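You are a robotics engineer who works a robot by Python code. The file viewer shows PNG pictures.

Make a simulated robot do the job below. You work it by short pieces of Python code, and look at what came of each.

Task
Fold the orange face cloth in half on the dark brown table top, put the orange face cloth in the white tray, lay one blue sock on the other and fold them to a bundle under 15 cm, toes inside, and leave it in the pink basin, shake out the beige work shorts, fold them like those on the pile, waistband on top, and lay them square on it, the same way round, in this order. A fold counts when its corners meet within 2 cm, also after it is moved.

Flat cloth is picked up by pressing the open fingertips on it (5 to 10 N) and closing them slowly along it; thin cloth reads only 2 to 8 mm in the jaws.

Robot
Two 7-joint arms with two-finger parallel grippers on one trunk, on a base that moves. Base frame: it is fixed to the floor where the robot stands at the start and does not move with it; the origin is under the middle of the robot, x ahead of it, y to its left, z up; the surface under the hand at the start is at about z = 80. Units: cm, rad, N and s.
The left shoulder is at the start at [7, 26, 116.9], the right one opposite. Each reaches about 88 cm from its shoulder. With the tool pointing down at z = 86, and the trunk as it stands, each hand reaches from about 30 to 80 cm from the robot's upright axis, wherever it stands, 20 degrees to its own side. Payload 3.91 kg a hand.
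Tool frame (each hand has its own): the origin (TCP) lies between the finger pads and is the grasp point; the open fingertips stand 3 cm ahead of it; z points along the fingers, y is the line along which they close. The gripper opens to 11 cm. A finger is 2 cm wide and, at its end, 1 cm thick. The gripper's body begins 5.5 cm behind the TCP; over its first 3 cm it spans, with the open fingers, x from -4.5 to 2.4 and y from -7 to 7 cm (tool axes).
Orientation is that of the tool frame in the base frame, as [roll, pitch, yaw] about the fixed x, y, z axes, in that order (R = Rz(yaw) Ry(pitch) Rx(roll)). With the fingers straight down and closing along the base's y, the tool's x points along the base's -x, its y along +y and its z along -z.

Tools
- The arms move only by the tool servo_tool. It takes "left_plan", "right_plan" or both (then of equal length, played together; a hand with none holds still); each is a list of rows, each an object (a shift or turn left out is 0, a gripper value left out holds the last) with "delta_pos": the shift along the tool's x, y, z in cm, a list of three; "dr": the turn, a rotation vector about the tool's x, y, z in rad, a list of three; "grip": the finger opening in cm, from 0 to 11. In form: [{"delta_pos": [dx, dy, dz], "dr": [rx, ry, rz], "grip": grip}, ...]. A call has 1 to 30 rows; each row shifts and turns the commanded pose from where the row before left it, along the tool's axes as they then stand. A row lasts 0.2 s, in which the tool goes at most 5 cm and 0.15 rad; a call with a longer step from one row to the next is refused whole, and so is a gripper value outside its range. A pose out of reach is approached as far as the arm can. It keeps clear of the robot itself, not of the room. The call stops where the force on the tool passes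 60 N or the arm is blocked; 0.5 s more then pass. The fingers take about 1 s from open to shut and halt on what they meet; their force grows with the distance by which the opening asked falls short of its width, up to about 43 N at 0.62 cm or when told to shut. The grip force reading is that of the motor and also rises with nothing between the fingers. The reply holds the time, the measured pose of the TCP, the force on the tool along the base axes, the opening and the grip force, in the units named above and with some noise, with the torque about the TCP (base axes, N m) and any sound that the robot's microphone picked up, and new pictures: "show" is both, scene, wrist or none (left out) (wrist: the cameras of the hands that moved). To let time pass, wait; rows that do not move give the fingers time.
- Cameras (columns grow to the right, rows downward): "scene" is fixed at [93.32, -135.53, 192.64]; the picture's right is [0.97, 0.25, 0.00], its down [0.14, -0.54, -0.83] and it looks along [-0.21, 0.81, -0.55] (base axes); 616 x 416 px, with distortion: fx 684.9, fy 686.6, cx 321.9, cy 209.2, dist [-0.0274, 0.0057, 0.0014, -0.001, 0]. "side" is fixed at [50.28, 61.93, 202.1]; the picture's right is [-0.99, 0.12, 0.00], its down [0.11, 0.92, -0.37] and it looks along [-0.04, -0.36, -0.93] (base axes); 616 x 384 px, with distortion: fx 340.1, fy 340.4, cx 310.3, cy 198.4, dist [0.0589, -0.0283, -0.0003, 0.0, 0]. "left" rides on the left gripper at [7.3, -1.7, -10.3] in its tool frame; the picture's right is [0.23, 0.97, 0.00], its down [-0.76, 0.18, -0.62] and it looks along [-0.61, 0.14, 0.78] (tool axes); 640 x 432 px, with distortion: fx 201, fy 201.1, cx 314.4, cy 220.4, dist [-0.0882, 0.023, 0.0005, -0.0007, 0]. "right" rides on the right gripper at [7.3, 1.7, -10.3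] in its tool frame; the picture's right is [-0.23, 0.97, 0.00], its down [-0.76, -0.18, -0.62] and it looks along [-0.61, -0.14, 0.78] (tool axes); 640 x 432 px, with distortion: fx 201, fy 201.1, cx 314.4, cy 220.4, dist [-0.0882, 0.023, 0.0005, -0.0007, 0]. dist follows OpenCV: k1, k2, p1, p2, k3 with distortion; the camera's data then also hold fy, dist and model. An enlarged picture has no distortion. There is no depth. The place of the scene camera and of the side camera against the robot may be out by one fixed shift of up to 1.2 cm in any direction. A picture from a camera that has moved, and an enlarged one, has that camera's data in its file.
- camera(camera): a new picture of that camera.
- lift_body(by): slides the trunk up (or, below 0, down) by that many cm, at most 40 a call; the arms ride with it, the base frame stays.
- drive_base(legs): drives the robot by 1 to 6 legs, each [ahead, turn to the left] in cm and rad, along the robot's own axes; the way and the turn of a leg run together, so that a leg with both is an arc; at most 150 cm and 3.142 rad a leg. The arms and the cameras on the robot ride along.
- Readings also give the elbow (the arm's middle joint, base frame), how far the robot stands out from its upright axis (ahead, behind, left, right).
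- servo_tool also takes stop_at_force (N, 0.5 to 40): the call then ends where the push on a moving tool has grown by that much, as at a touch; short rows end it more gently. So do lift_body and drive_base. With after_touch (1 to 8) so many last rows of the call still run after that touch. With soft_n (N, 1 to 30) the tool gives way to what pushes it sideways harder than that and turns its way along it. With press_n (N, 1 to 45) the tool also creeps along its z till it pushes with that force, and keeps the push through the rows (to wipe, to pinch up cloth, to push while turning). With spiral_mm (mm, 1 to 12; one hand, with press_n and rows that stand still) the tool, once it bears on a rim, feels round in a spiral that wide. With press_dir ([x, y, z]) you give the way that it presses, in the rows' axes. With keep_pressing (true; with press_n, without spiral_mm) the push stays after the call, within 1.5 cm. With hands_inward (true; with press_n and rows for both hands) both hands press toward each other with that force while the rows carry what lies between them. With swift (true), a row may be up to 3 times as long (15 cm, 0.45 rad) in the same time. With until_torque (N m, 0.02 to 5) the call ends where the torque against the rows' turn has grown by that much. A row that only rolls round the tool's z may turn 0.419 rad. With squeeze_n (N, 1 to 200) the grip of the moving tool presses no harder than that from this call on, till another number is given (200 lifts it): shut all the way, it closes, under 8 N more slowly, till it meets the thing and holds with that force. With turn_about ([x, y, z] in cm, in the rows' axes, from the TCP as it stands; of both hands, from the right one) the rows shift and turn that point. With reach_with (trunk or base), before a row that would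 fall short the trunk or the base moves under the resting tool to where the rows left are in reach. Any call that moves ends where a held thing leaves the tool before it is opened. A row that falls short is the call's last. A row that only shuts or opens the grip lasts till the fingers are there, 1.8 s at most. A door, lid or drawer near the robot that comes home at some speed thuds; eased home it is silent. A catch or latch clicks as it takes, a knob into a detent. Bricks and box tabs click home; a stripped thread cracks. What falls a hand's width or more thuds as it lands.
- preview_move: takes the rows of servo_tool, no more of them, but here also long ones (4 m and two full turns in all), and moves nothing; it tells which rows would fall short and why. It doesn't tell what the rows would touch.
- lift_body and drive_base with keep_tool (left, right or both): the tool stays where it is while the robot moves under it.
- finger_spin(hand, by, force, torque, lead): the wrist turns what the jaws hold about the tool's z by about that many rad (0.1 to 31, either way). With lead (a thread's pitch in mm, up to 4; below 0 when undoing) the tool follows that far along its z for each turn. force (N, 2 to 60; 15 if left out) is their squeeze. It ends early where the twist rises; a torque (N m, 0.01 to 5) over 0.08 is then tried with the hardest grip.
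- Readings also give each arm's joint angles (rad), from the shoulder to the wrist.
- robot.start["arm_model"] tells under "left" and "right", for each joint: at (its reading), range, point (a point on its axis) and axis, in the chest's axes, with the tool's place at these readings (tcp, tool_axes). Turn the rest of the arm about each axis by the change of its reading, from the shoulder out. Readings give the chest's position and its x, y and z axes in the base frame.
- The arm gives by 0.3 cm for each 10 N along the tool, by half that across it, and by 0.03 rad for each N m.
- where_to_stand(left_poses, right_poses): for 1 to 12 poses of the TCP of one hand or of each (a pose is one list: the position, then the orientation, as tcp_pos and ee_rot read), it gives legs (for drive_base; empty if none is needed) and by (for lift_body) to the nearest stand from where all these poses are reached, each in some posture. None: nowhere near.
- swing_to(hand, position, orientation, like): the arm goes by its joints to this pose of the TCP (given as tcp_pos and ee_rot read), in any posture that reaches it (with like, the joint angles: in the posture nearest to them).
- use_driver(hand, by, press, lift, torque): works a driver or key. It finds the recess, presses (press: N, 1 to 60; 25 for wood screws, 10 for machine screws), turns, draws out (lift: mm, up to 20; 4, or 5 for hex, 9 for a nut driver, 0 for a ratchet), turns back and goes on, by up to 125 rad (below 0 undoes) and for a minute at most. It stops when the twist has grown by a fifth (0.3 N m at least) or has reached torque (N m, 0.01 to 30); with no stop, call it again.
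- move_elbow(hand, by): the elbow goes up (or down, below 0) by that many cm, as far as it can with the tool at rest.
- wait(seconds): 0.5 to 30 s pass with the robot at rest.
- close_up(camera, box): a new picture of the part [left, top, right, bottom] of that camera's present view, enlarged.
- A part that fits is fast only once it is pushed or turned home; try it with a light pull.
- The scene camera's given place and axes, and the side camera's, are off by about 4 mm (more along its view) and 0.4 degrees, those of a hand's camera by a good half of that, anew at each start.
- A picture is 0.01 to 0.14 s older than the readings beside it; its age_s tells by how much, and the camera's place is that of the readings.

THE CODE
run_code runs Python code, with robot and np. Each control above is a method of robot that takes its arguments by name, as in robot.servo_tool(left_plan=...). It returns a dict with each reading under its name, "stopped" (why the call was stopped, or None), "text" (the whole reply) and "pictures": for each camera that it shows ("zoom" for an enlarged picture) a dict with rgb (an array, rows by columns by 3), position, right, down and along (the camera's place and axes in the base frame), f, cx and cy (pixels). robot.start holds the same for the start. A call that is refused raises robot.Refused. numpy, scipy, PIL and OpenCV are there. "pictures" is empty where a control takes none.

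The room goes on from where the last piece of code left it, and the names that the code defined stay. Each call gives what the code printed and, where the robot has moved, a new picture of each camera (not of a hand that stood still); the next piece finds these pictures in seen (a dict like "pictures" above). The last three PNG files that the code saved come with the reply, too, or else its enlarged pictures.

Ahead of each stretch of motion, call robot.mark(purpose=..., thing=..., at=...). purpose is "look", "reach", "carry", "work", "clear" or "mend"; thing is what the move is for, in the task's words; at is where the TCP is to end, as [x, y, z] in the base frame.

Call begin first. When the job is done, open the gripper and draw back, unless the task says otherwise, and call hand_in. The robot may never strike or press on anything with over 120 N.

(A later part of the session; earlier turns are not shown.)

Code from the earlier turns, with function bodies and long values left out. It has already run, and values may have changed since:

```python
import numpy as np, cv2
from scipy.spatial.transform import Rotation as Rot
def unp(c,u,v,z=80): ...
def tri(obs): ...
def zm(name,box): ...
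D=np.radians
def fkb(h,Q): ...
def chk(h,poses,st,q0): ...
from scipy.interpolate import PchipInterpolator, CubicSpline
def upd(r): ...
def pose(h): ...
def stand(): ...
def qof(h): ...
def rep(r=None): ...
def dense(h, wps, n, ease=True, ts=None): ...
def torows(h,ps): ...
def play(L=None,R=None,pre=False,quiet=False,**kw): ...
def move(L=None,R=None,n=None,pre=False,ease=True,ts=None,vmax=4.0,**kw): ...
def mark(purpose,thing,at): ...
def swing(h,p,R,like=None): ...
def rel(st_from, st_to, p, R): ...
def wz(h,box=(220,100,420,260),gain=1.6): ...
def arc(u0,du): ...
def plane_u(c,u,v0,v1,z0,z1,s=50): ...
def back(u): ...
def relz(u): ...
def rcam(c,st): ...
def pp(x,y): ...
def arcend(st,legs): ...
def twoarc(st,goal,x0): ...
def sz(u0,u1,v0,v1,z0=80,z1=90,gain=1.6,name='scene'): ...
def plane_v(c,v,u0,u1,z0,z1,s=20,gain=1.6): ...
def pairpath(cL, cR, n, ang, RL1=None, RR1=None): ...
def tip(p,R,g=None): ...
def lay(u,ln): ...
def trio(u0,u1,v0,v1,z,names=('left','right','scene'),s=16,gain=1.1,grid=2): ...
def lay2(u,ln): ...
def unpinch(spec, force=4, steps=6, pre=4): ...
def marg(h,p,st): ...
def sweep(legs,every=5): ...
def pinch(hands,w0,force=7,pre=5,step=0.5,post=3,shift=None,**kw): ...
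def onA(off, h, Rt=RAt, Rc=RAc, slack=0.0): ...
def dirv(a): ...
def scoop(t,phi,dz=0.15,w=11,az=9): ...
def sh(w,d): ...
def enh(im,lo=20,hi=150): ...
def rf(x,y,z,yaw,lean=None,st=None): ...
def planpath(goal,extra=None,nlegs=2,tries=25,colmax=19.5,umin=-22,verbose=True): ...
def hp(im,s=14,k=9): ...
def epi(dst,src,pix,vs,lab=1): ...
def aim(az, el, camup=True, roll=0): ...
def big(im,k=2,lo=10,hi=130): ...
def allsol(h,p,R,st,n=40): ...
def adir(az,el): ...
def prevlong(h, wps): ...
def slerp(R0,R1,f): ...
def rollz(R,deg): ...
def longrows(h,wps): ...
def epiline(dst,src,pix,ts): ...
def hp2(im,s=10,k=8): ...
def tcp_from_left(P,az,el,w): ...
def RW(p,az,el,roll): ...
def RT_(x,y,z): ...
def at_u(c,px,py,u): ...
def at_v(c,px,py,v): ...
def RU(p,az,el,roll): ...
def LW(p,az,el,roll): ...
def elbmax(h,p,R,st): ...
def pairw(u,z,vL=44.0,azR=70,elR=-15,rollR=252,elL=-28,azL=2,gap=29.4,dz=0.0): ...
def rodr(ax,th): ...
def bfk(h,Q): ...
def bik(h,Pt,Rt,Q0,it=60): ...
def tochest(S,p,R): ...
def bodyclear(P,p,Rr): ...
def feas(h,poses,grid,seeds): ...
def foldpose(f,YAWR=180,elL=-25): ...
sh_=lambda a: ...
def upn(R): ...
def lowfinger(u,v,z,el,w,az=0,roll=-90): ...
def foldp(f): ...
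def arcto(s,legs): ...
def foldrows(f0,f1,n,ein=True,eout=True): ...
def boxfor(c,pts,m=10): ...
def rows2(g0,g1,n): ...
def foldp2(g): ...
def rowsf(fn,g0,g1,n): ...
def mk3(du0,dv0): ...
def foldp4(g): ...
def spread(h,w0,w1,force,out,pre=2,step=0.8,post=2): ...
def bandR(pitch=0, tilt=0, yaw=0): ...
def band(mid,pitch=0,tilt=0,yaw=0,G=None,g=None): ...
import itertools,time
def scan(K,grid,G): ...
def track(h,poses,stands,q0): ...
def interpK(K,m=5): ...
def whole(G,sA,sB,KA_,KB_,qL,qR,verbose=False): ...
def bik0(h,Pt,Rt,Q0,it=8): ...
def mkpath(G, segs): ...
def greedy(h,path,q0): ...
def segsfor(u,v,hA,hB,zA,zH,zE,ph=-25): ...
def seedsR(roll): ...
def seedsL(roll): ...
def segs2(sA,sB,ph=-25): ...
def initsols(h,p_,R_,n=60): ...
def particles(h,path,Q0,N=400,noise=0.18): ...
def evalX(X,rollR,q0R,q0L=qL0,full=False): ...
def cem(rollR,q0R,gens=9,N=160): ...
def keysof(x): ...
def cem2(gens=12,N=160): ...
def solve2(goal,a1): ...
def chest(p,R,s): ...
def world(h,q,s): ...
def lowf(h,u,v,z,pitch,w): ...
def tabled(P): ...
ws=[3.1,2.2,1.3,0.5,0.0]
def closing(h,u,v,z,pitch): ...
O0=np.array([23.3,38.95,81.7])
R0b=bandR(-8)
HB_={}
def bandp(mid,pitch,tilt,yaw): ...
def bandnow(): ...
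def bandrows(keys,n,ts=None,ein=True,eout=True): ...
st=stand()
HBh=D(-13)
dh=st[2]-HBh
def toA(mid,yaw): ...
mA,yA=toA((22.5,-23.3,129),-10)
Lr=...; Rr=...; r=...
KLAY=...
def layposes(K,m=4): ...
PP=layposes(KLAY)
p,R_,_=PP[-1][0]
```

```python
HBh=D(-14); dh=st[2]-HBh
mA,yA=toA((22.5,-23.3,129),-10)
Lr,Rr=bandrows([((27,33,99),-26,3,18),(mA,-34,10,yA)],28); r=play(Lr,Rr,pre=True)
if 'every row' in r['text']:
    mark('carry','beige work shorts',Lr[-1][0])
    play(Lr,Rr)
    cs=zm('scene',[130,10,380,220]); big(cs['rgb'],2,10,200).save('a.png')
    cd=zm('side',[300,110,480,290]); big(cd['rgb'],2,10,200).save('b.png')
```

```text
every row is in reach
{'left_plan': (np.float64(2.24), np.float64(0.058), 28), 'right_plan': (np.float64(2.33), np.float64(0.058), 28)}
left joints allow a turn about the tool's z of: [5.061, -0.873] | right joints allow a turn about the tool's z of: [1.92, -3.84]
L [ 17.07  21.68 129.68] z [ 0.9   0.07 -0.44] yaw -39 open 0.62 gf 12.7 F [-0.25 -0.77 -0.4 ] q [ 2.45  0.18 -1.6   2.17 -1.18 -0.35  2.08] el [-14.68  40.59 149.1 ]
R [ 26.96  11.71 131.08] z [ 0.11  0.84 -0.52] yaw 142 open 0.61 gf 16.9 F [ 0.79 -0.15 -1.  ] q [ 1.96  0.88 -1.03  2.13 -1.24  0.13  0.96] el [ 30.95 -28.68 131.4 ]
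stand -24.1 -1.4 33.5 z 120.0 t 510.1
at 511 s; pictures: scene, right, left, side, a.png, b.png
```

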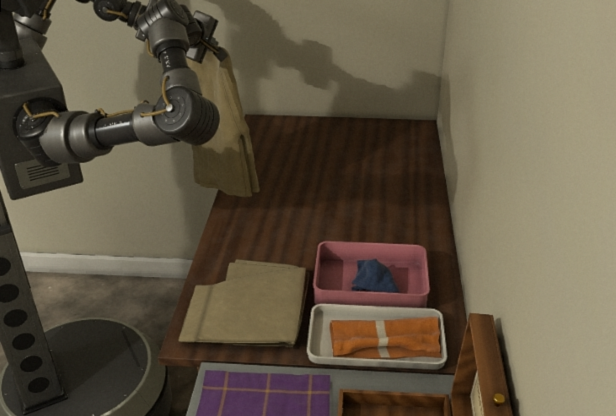

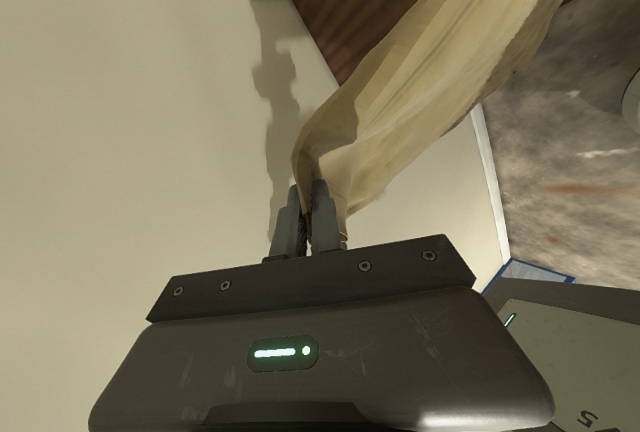

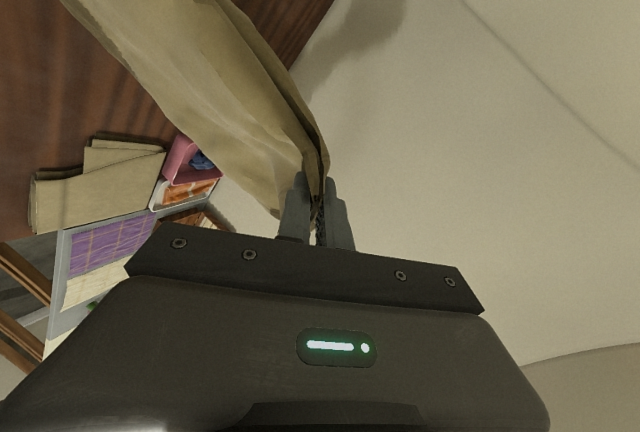

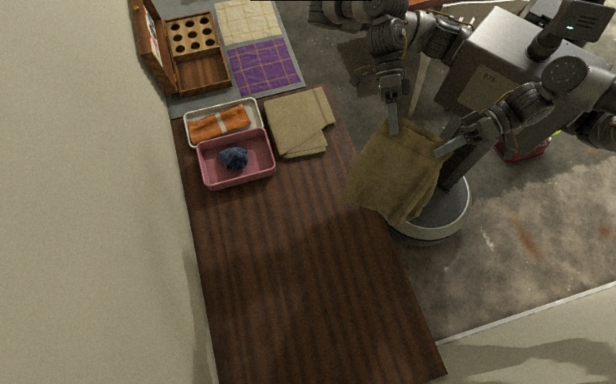

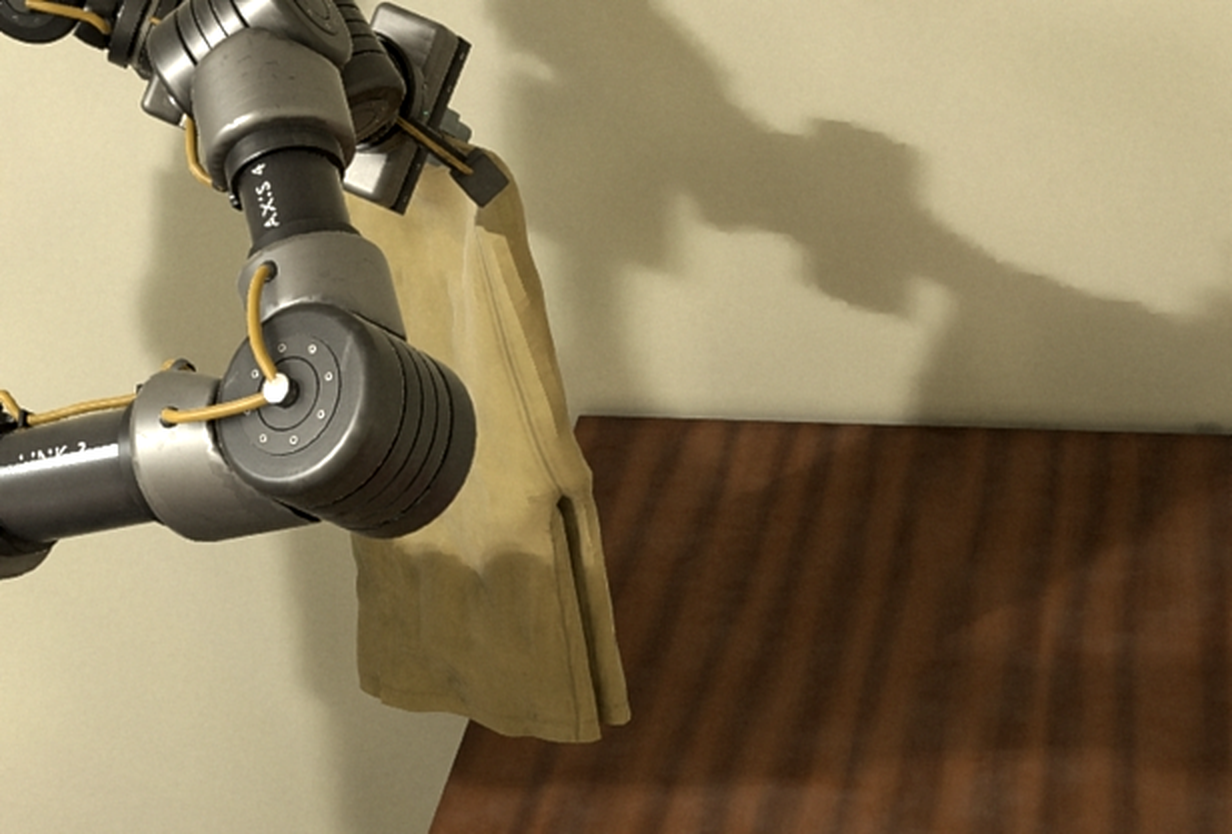

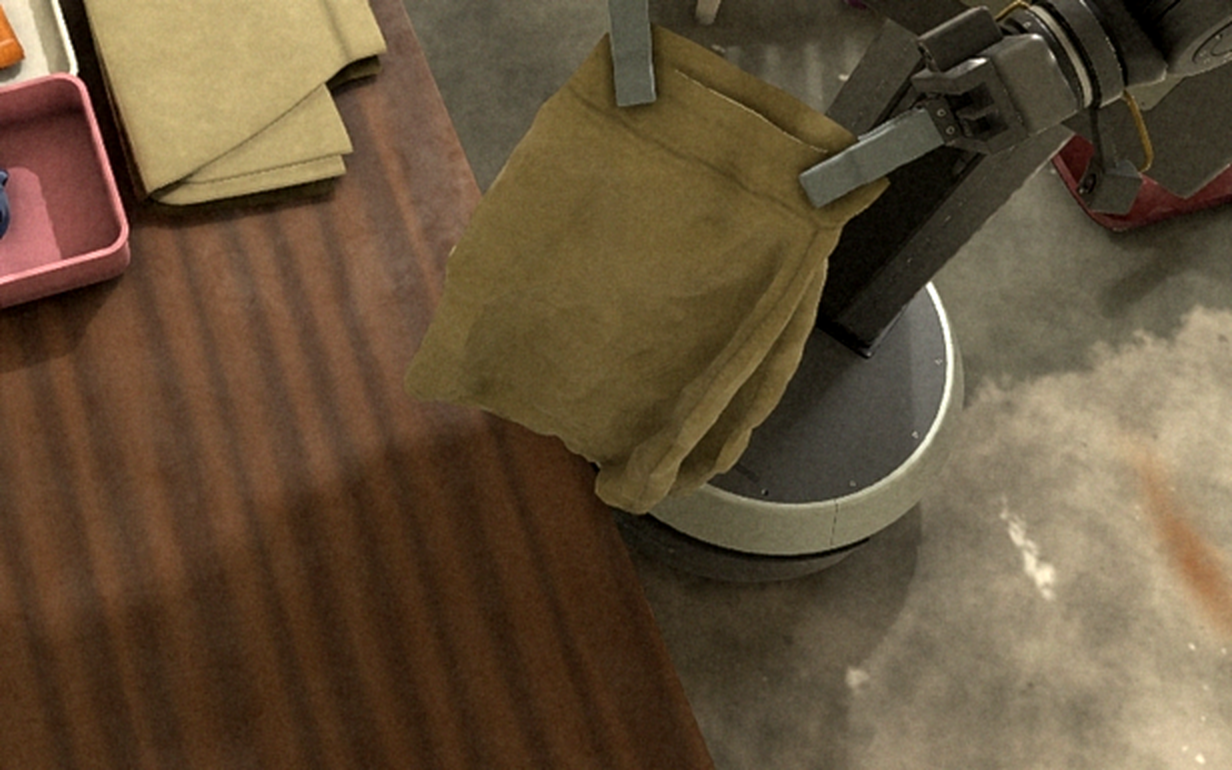

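```python
cs=zm('scene',[180,130,280,210]); big(cs['rgb'],2,10,160).save('a.png')
cd=zm('side',[335,165,440,240]); big(cd['rgb'],2,10,160).save('b.png')
cl=zm('left',[0,0,340,230]); big(cl['rgb'],2,10,200).save('c.png')
```

```text
at 516 s; pictures: a.png, b.png, c.png
```

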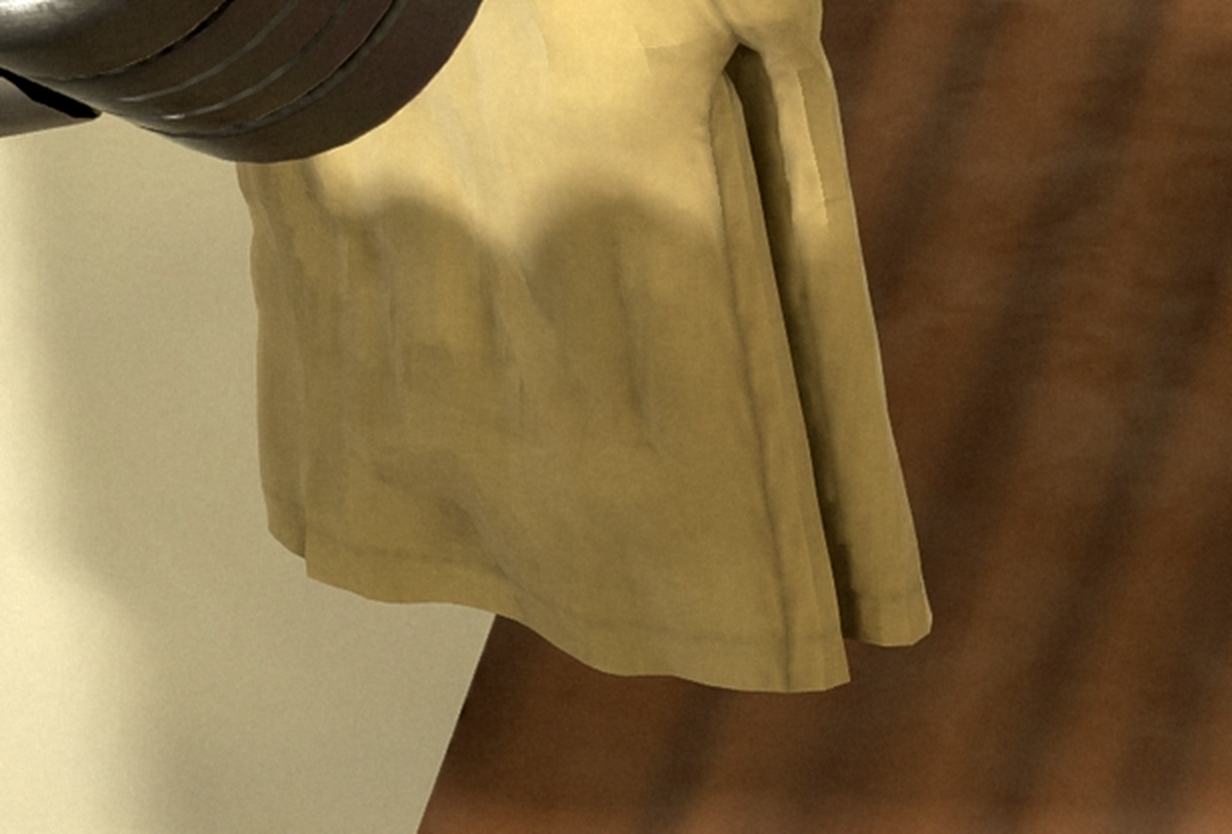

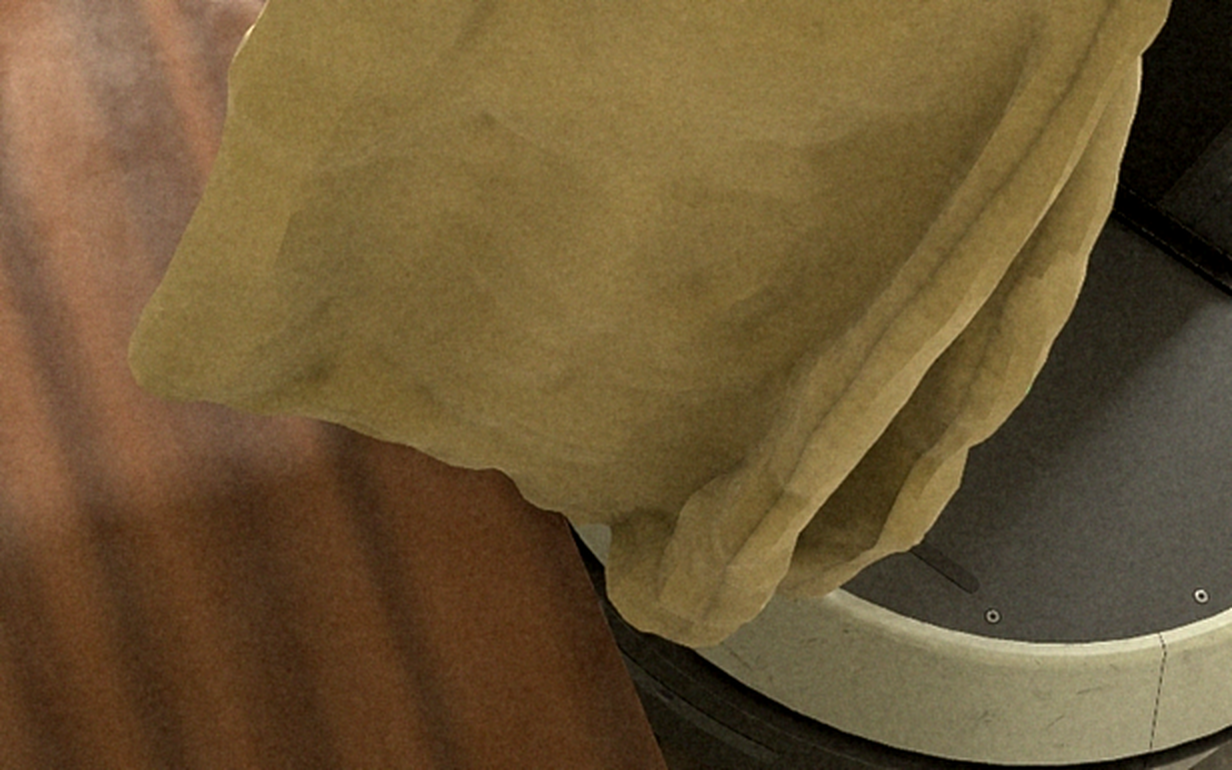

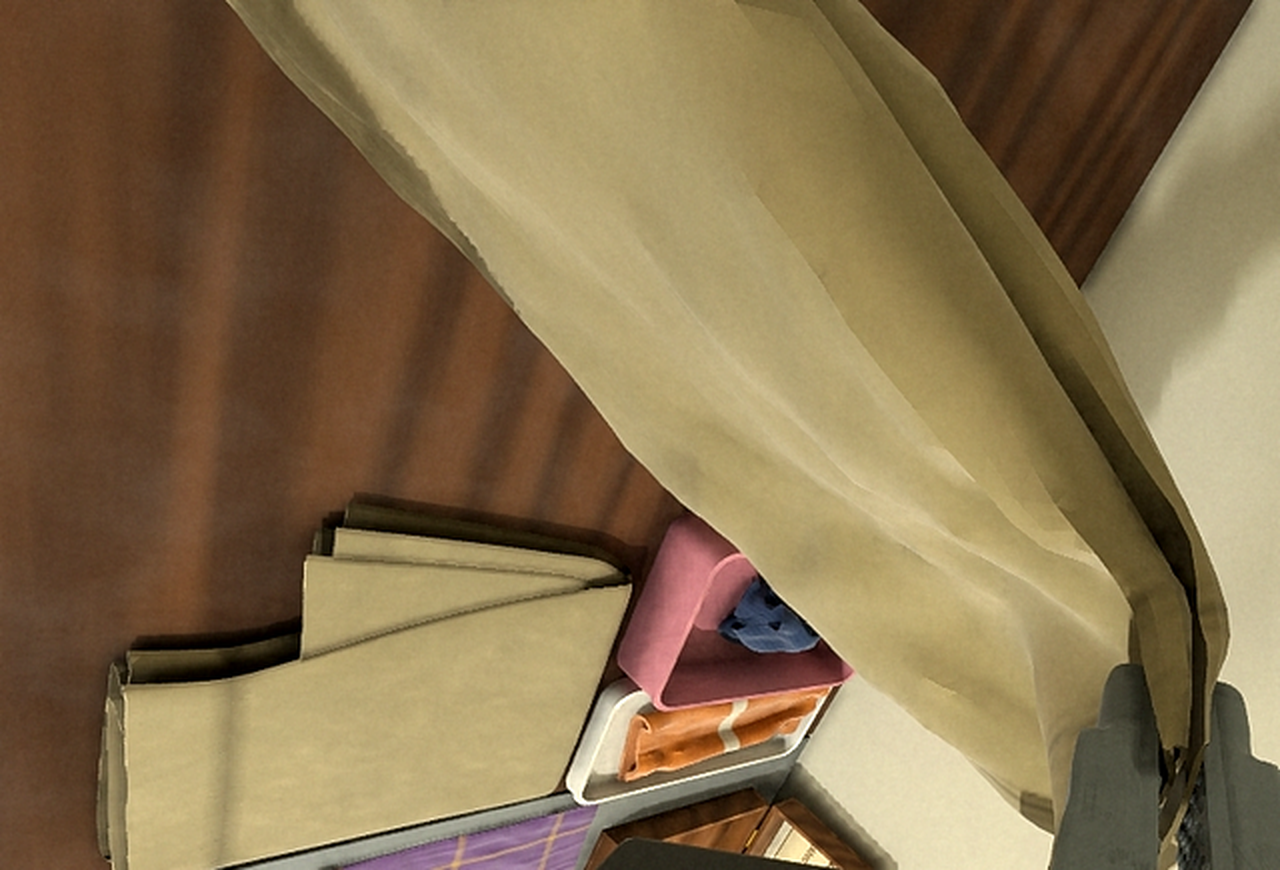

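```python
print('far leg inner',tri([(cs,928/2,632/2),(cd,138/2,383/2)]))
for s_ in [(272,530),(308,577)]:
  for d_ in [(915,547),(830,595)]: print('near leg outer',s_,d_,tri([(cs,s_[0]/2,s_[1]/2),(cd,d_[0]/2,d_[1]/2)]))
print('far leg outer',[unp(cd,715/2,645/2,z) for z in (84,86)],[unp(cd,610/2,590/2,z) for z in (85,)])
print('crotch',tri([(cs,822/2,40/2),(cd,235/2,62/2)]))
print(bandnow())
```

```text
far leg inner (array([37.36, 13.09, 87.12]), [np.float64(0.10681138236181038), np.float64(0.10681138236180253)])
near leg outer (272, 530) (915, 547) (array([13.89, 25.93, 82.27]), [np.float64(2.1087298308710505), np.float64(2.1087298308710434)])
near leg outer (272, 530) (830, 595) (array([15.36, 26.32, 81.38]), [np.float64(0.4091429996096272), np.float64(0.40914299960962375)])
near leg outer (308, 577) (915, 547) (array([14.19, 25.73, 81.08]), [np.float64(2.831832141687637), np.float64(2.8318321416876255)])
near leg outer (308, 577) (830, 595) (array([15.65, 26.14, 80.15]), [np.float64(1.1201895561440574), np.float64(1.1201895561440551)])
far leg outer [array([20.49, 27.32, 84.  ]), array([21.17, 27.73, 86.  ])] [array([23.57, 24.58, 85.  ])]
crotch (array([ 35.58,  10.72, 106.6 ]), [np.float64(0.5627599469176219), np.float64(0.5627599469176416)])
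[ 23.52  18.06 128.98 -34.03   9.63  37.44]
at 516 s; pictures: none, as the robot has not moved
```

```python
st=stand(); bn=bandnow()
def afterturn(hb):
    dh=D(hb)-st[2]; q=Rot.from_euler('z',dh).apply([bn[0]-st[0],bn[1]-st[1],0]); return ((st[0]+q[0],st[1]+q[1],bn[2]),bn[3],bn[4],bn[5]+np.degrees(dh))
for hb in (2,-2,-6,-10):
    k0=afterturn(hb)
    KL=[k0,((k0[0][0]-1.5,k0[0][1]-1,126.5),-35,12,k0[3]-4),((29,-18,124.3),-38,14,-10),((37,-21.5,122),-42,14,-12),((45,-27,115),-42,7,-7),((49.5,-31.4,108.5),-36,0,0),((44,-31.4,102),-34,0,0),((36,-31.4,94),-30,0,0),((30,-31.4,85),-27,0,1)]
    PP=layposes(KL,3); sB=(st[0],st[1],D(hb),120); out=[]
    for i,h in enumerate(('left','right')):
        o=greedy(h,[chest(p[i][0],p[i][1],sB) for p in PP],qof(h)); out.append('%s %.2f'%(sh_([m for _,m in o]),min(m for _,m in o)))
    print(hb,np.round(k0[0],1),round(k0[3]),out)
```

```text
2 [ 26.6  -9.7 129. ] 6 ['##############+..++++++++ -1.00', '######################### 0.26']
-2 [ 25.9 -13.2 129. ] 2 ['###############+++####### 0.05', '######################### 0.26']
-6 [ 25.  -16.7 129. ] -2 ['######################### 0.16', '######################### 0.26']
-10 [ 23.8 -20.1 129. ] -6 ['######################### 0.22', '######################### 0.27']
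at 516 s; pictures: none, as the robot has not moved
```

```python
k0=afterturn(-4.5)
mark('carry','beige work shorts',bandp(*k0)[0][0])
r=upd(robot.drive_base(legs=[[0,float(D(-4.5)-st[2])]])); rep(r); print(bandnow())
cs=zm('scene',[100,30,400,360]); big(cs['rgb'],2,10,200).save('a.png')
cd=zm('side',[255,30,435,190]); big(cd['rgb'],2,10,200).save('b.png')
```

```text
L [ 22.52  -7.87 129.64] z [ 0.76 -0.49 -0.43] yaw -75 open 0.62 gf 12.8 F [-0.57 -0.3  -0.2 ] q [ 2.46  0.18 -1.6   2.18 -1.18 -0.36  2.09] el [  8.68  26.25 149.2 ]
R [ 24.44 -21.78 131.04] z [ 0.6   0.6  -0.52] yaw 105 open 0.61 gf 17.1 F [ 1.05 -0.91 -0.8 ] q [ 1.96  0.87 -1.03  2.13 -1.24  0.13  0.96] el [  3.17 -56.45 131.4 ]
stand -23.9 -1.3 -3.8 z 120.0 t 518.0
[ 25.51 -14.66 128.95 -33.69  10.07   0.16]
at 519 s; pictures: scene, right, left, side, a.png, b.png
```

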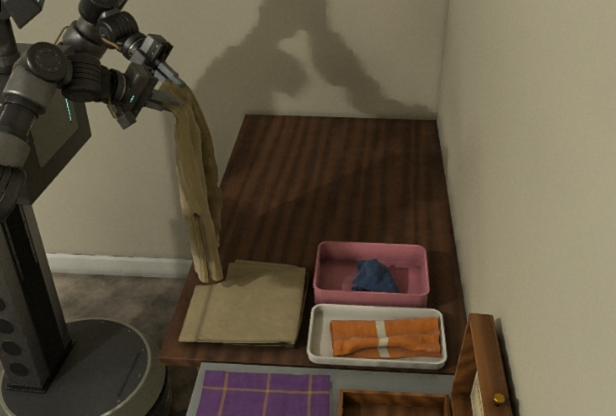

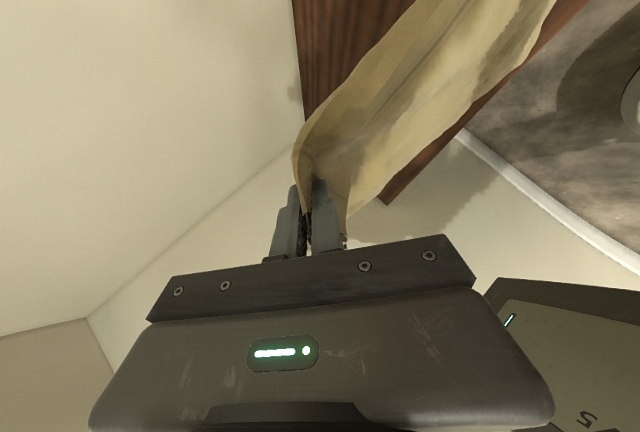

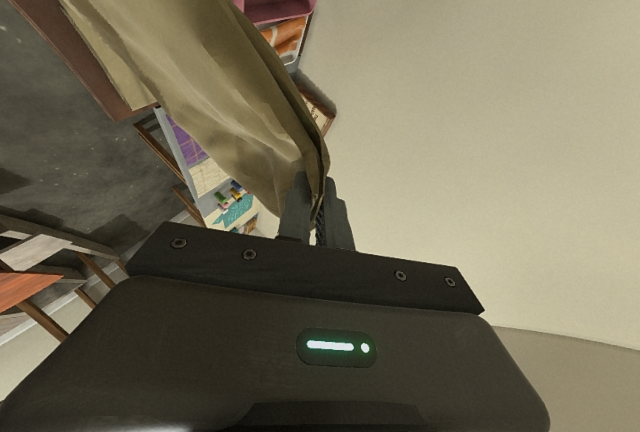

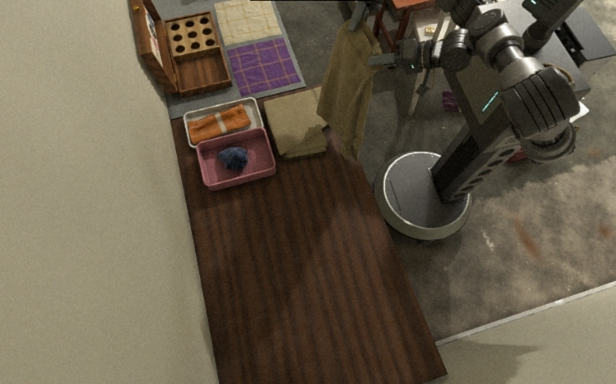

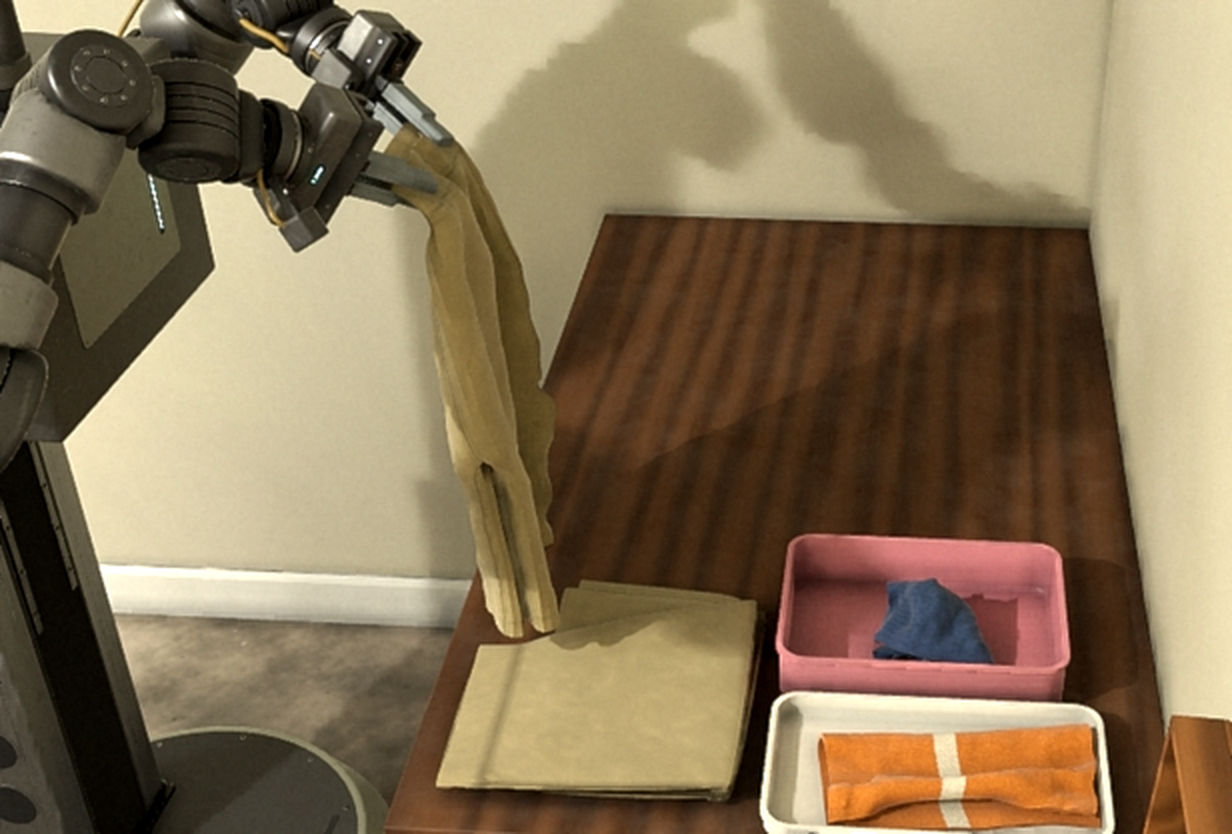

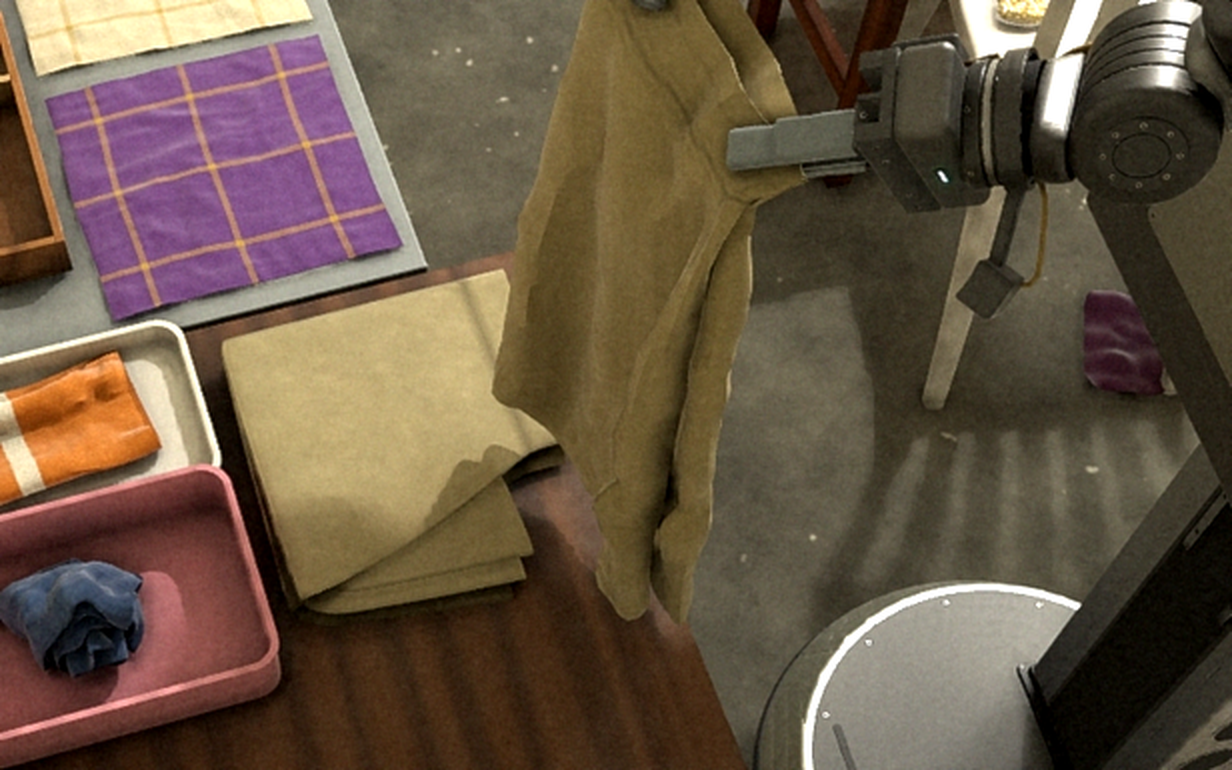

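```python
cs=zm('scene',[170,190,270,300]); big(cs['rgb'],2,10,160).save('a.png')
cd=zm('side',[300,95,390,175]); big(cd['rgb'],2,10,160).save('b.png')
time.sleep(0.3)
cd2=zm('side',[300,95,390,175]); print(np.abs(cd2['rgb'].astype(float)-cd['rgb']).mean(), (np.abs(cd2['rgb'].astype(float)-cd['rgb']).max(2)>30).mean())
```

```text
2.565216169112273 0.0
at 522 s; pictures: a.png, b.png
```

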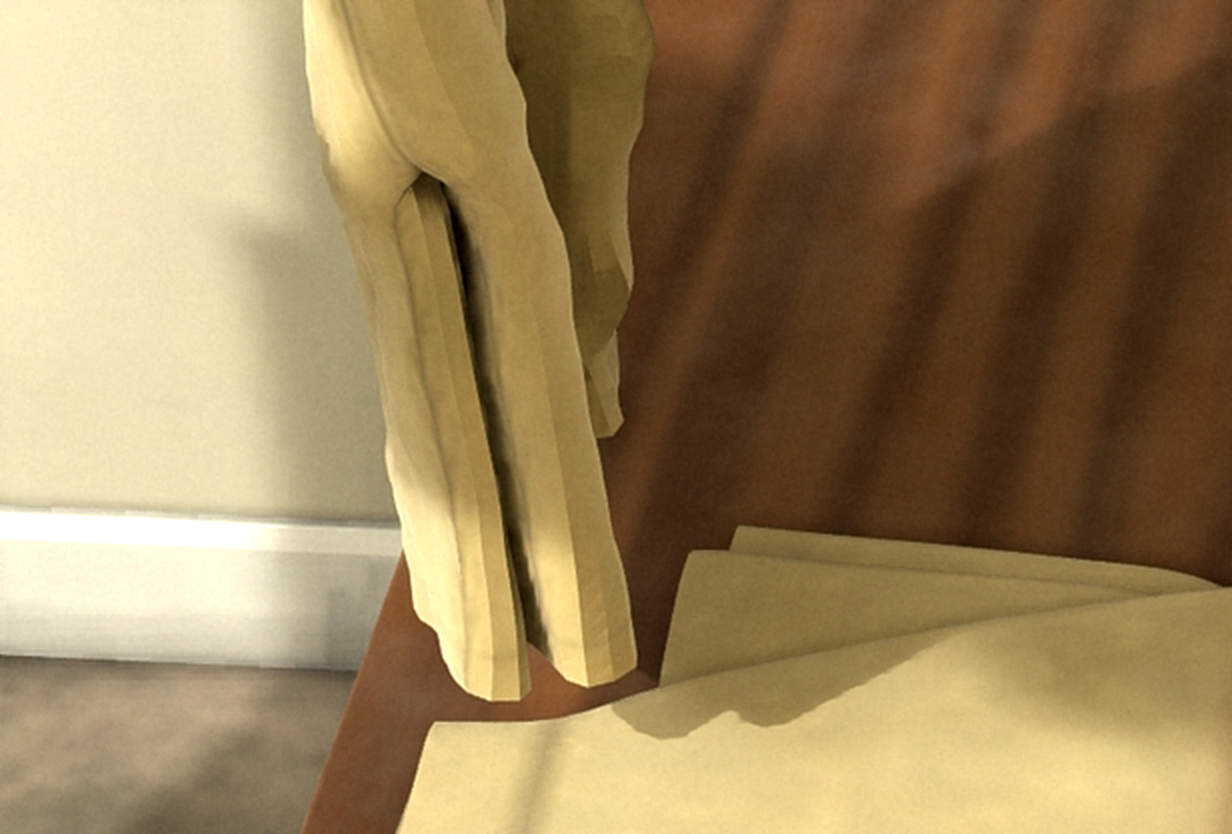

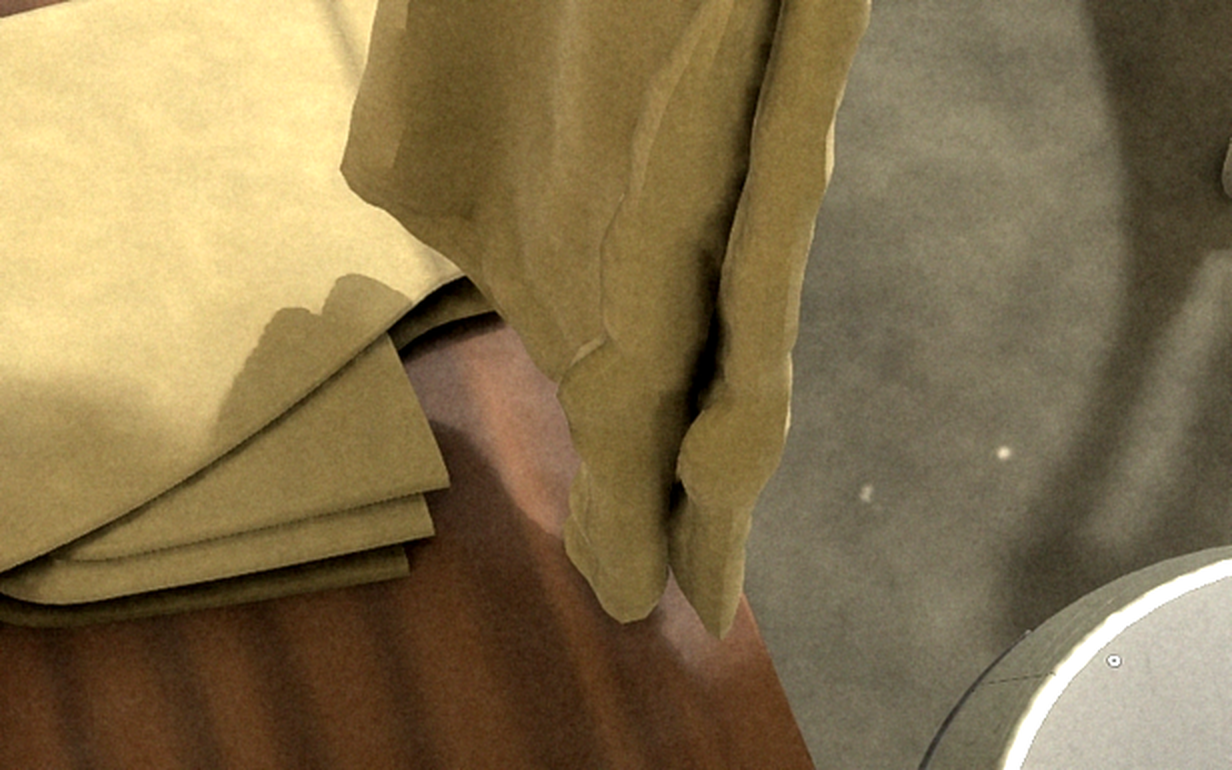

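```python
print('far inner',tri([(cs,635/2,668/2),(cd,343/2,168/2)]))
print('far outer',tri([(cs,622/2,425/2),(cd,568/2,548/2)]))
print('far outer b',[unp(cd,625/2,622/2,z) for z in (82,83.5)],'near outer',[unp(cd,722/2,638/2,z) for z in (82,83.5)])
print('near inner',at_v(cs,500,700,-27.5))
```

```text
far inner (array([ 34.09, -25.96,  87.35]), [np.float64(0.21084943419973176), np.float64(0.21084943419974067)])
far outer (array([29.91, -8.34, 83.27]), [np.float64(0.17572363193718238), np.float64(0.17572363193719298)])
far outer b [array([28.29, -5.07, 82.  ]), array([28.7 , -4.36, 83.5 ])] near outer [array([24.75, -3.2 , 82.  ]), array([25.2 , -2.52, 83.5 ])]
near inner [ 30.33 -27.5   87.07]
at 522 s; pictures: none, as the robot has not moved
```

```python
K=[((21,-15.5,126.8),-48,11,-7),((25.5,-21,124.8),-50,11,-11),((33,-23.6,122.3),-50,10,-10)]
Lr,Rr=bandrows(K,20,ts=[7,6,7]); r=play(Lr,Rr,pre=True)
```

```text
every row is in reach
{'left_plan': (np.float64(1.9), np.float64(0.06), 20), 'right_plan': (np.float64(1.76), np.float64(0.06), 20)}
at 522 s; pictures: scene, side
```

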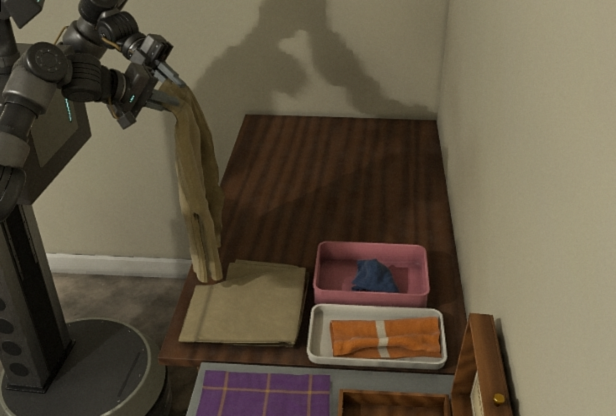

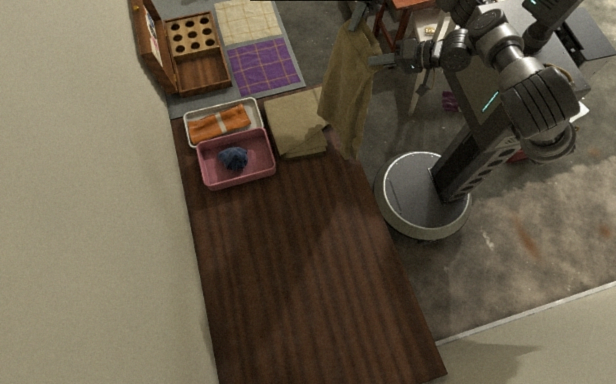

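```python
mark('work','beige work shorts',Lr[-1][0])
play(Lr,Rr); print(bandnow())
def lookpile(k=0):
    global cs,cd
    cs=zm('scene',[160,200,320,360] if k==0 else [140,60,400,360]); big(cs['rgb'],2,10,190).save('a.png')
    cd=zm('side',[255,75,365,175]); big(cd['rgb'],2,10,190).save('b.png')
lookpile()
```

```text
left joints allow a turn about the tool's z of: [4.887, -1.745] | right joints allow a turn about the tool's z of: [2.094, -4.014]
L [ 31.86 -16.42 123.68] z [ 0.48 -0.62 -0.62] yaw -92 open 0.62 gf 12.8 F [-0.7  -0.48 -0.6 ] q [ 2.13  0.12 -1.64  1.65 -0.87 -0.1   1.49] el [ 16.81  23.51 139.9 ]
R [ 30.95 -30.47 124.63] z [ 0.56  0.48 -0.67] yaw 88 open 0.61 gf 16.6 F [ 0.46 -0.8  -1.  ] q [ 2.06  0.95 -1.44  1.88 -1.16  0.23  0.92] el [  0.74 -58.03 131.8 ]
stand -23.9 -1.3 -3.8 z 120.0 t 526.2
[ 32.97 -23.65 122.26 -49.97  10.05  -9.98]
at 528 s; pictures: scene, right, left, side, a.png, b.png
```

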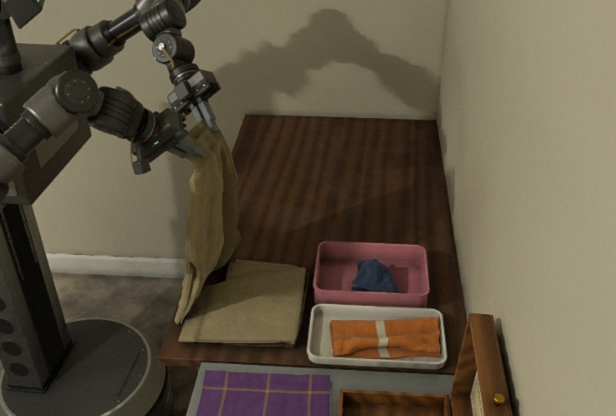

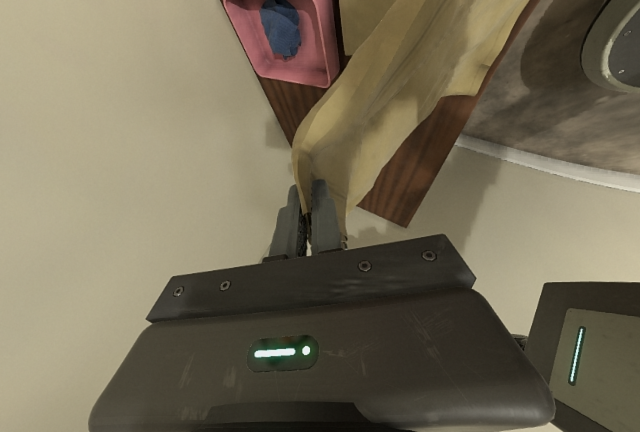

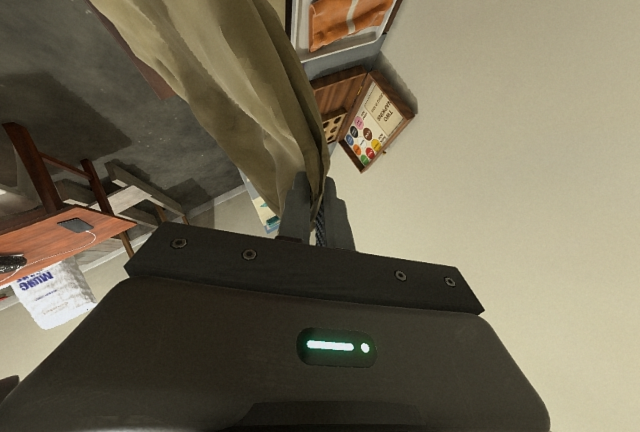

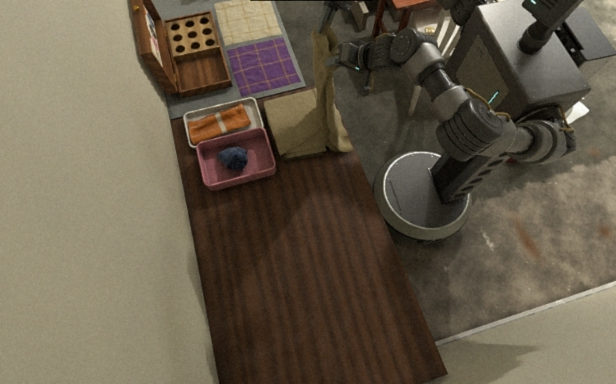

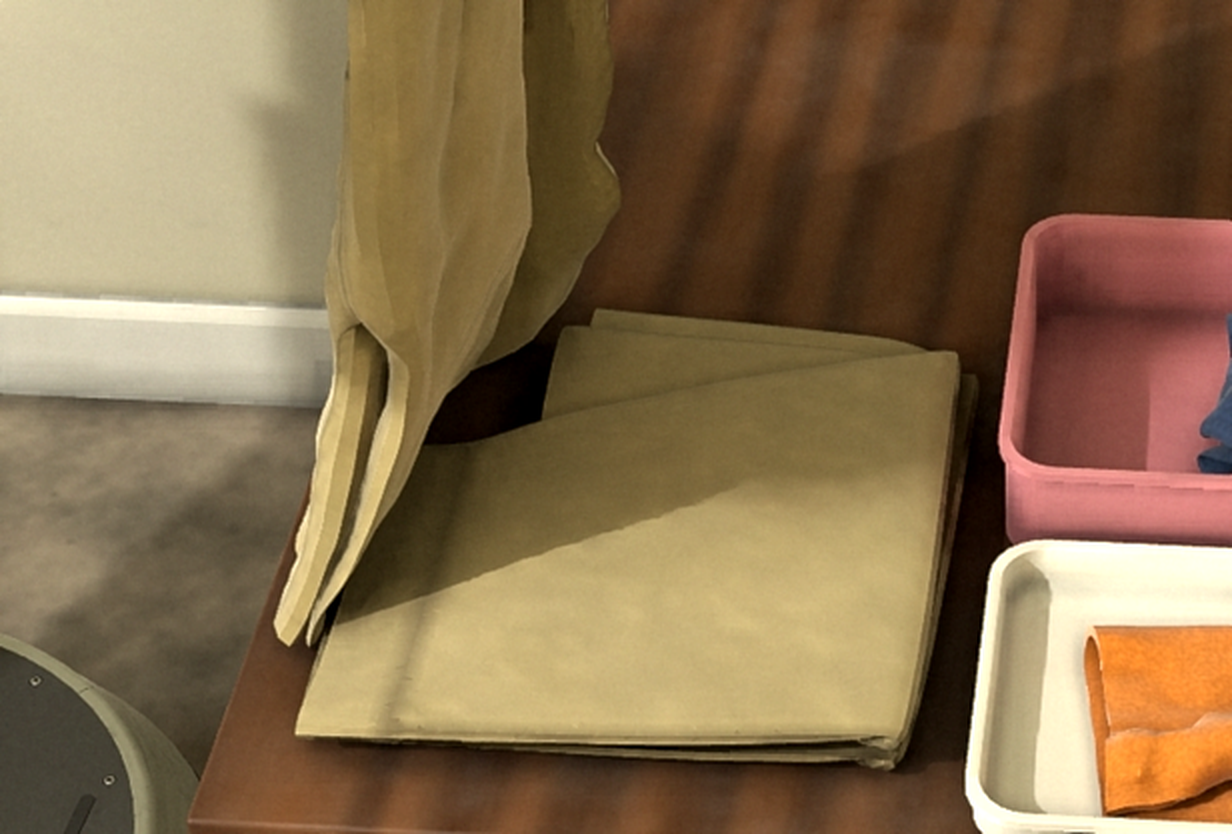

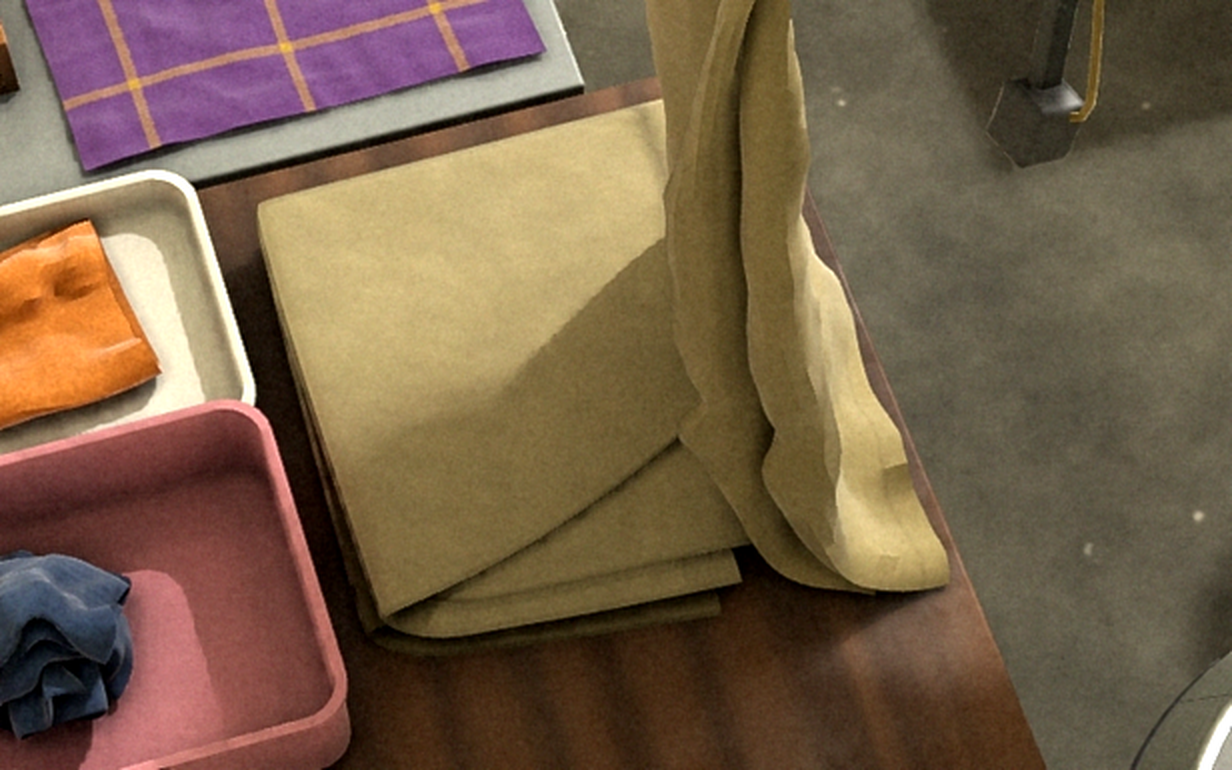

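```python
print('near outer',unp(cd,947/2,585/2,80.8),'far edge',unp(cd,872/2,593/2,80.3))
for z in (80.5,81.5,82.5): print(z,'near inner',unp(cs,288/2,643/2,z),'far inner',unp(cs,312/2,645/2,z))
print('crotch',at_v(cs,355,322,-35),at_v(cs,355,322,-37))
cl=zm('left',[60,0,340,190]); big(cl['rgb'],2,10,200).save('a.png')
cr=zm('right',[300,0,580,190]); big(cr['rgb'],2,10,200).save('b.png')
cs3=zm('scene',[140,70,330,330]); big(cs3['rgb'],2,10,190).save('c.png')
```

```text
near outer [24.05 -8.52 80.8 ] far edge [27.81 -9.47 80.3 ]
80.5 near inner [ 24.75 -34.88  80.5 ] far inner [ 25.85 -34.93  80.5 ]
81.5 near inner [ 25.13 -35.9   81.5 ] far inner [ 26.22 -35.96  81.5 ]
82.5 near inner [ 25.51 -36.93  82.5 ] far inner [ 26.59 -36.98  82.5 ]
crotch [ 29.9  -35.    99.17] [ 30.55 -37.   100.8 ]
at 533 s; pictures: a.png, b.png, c.png
```

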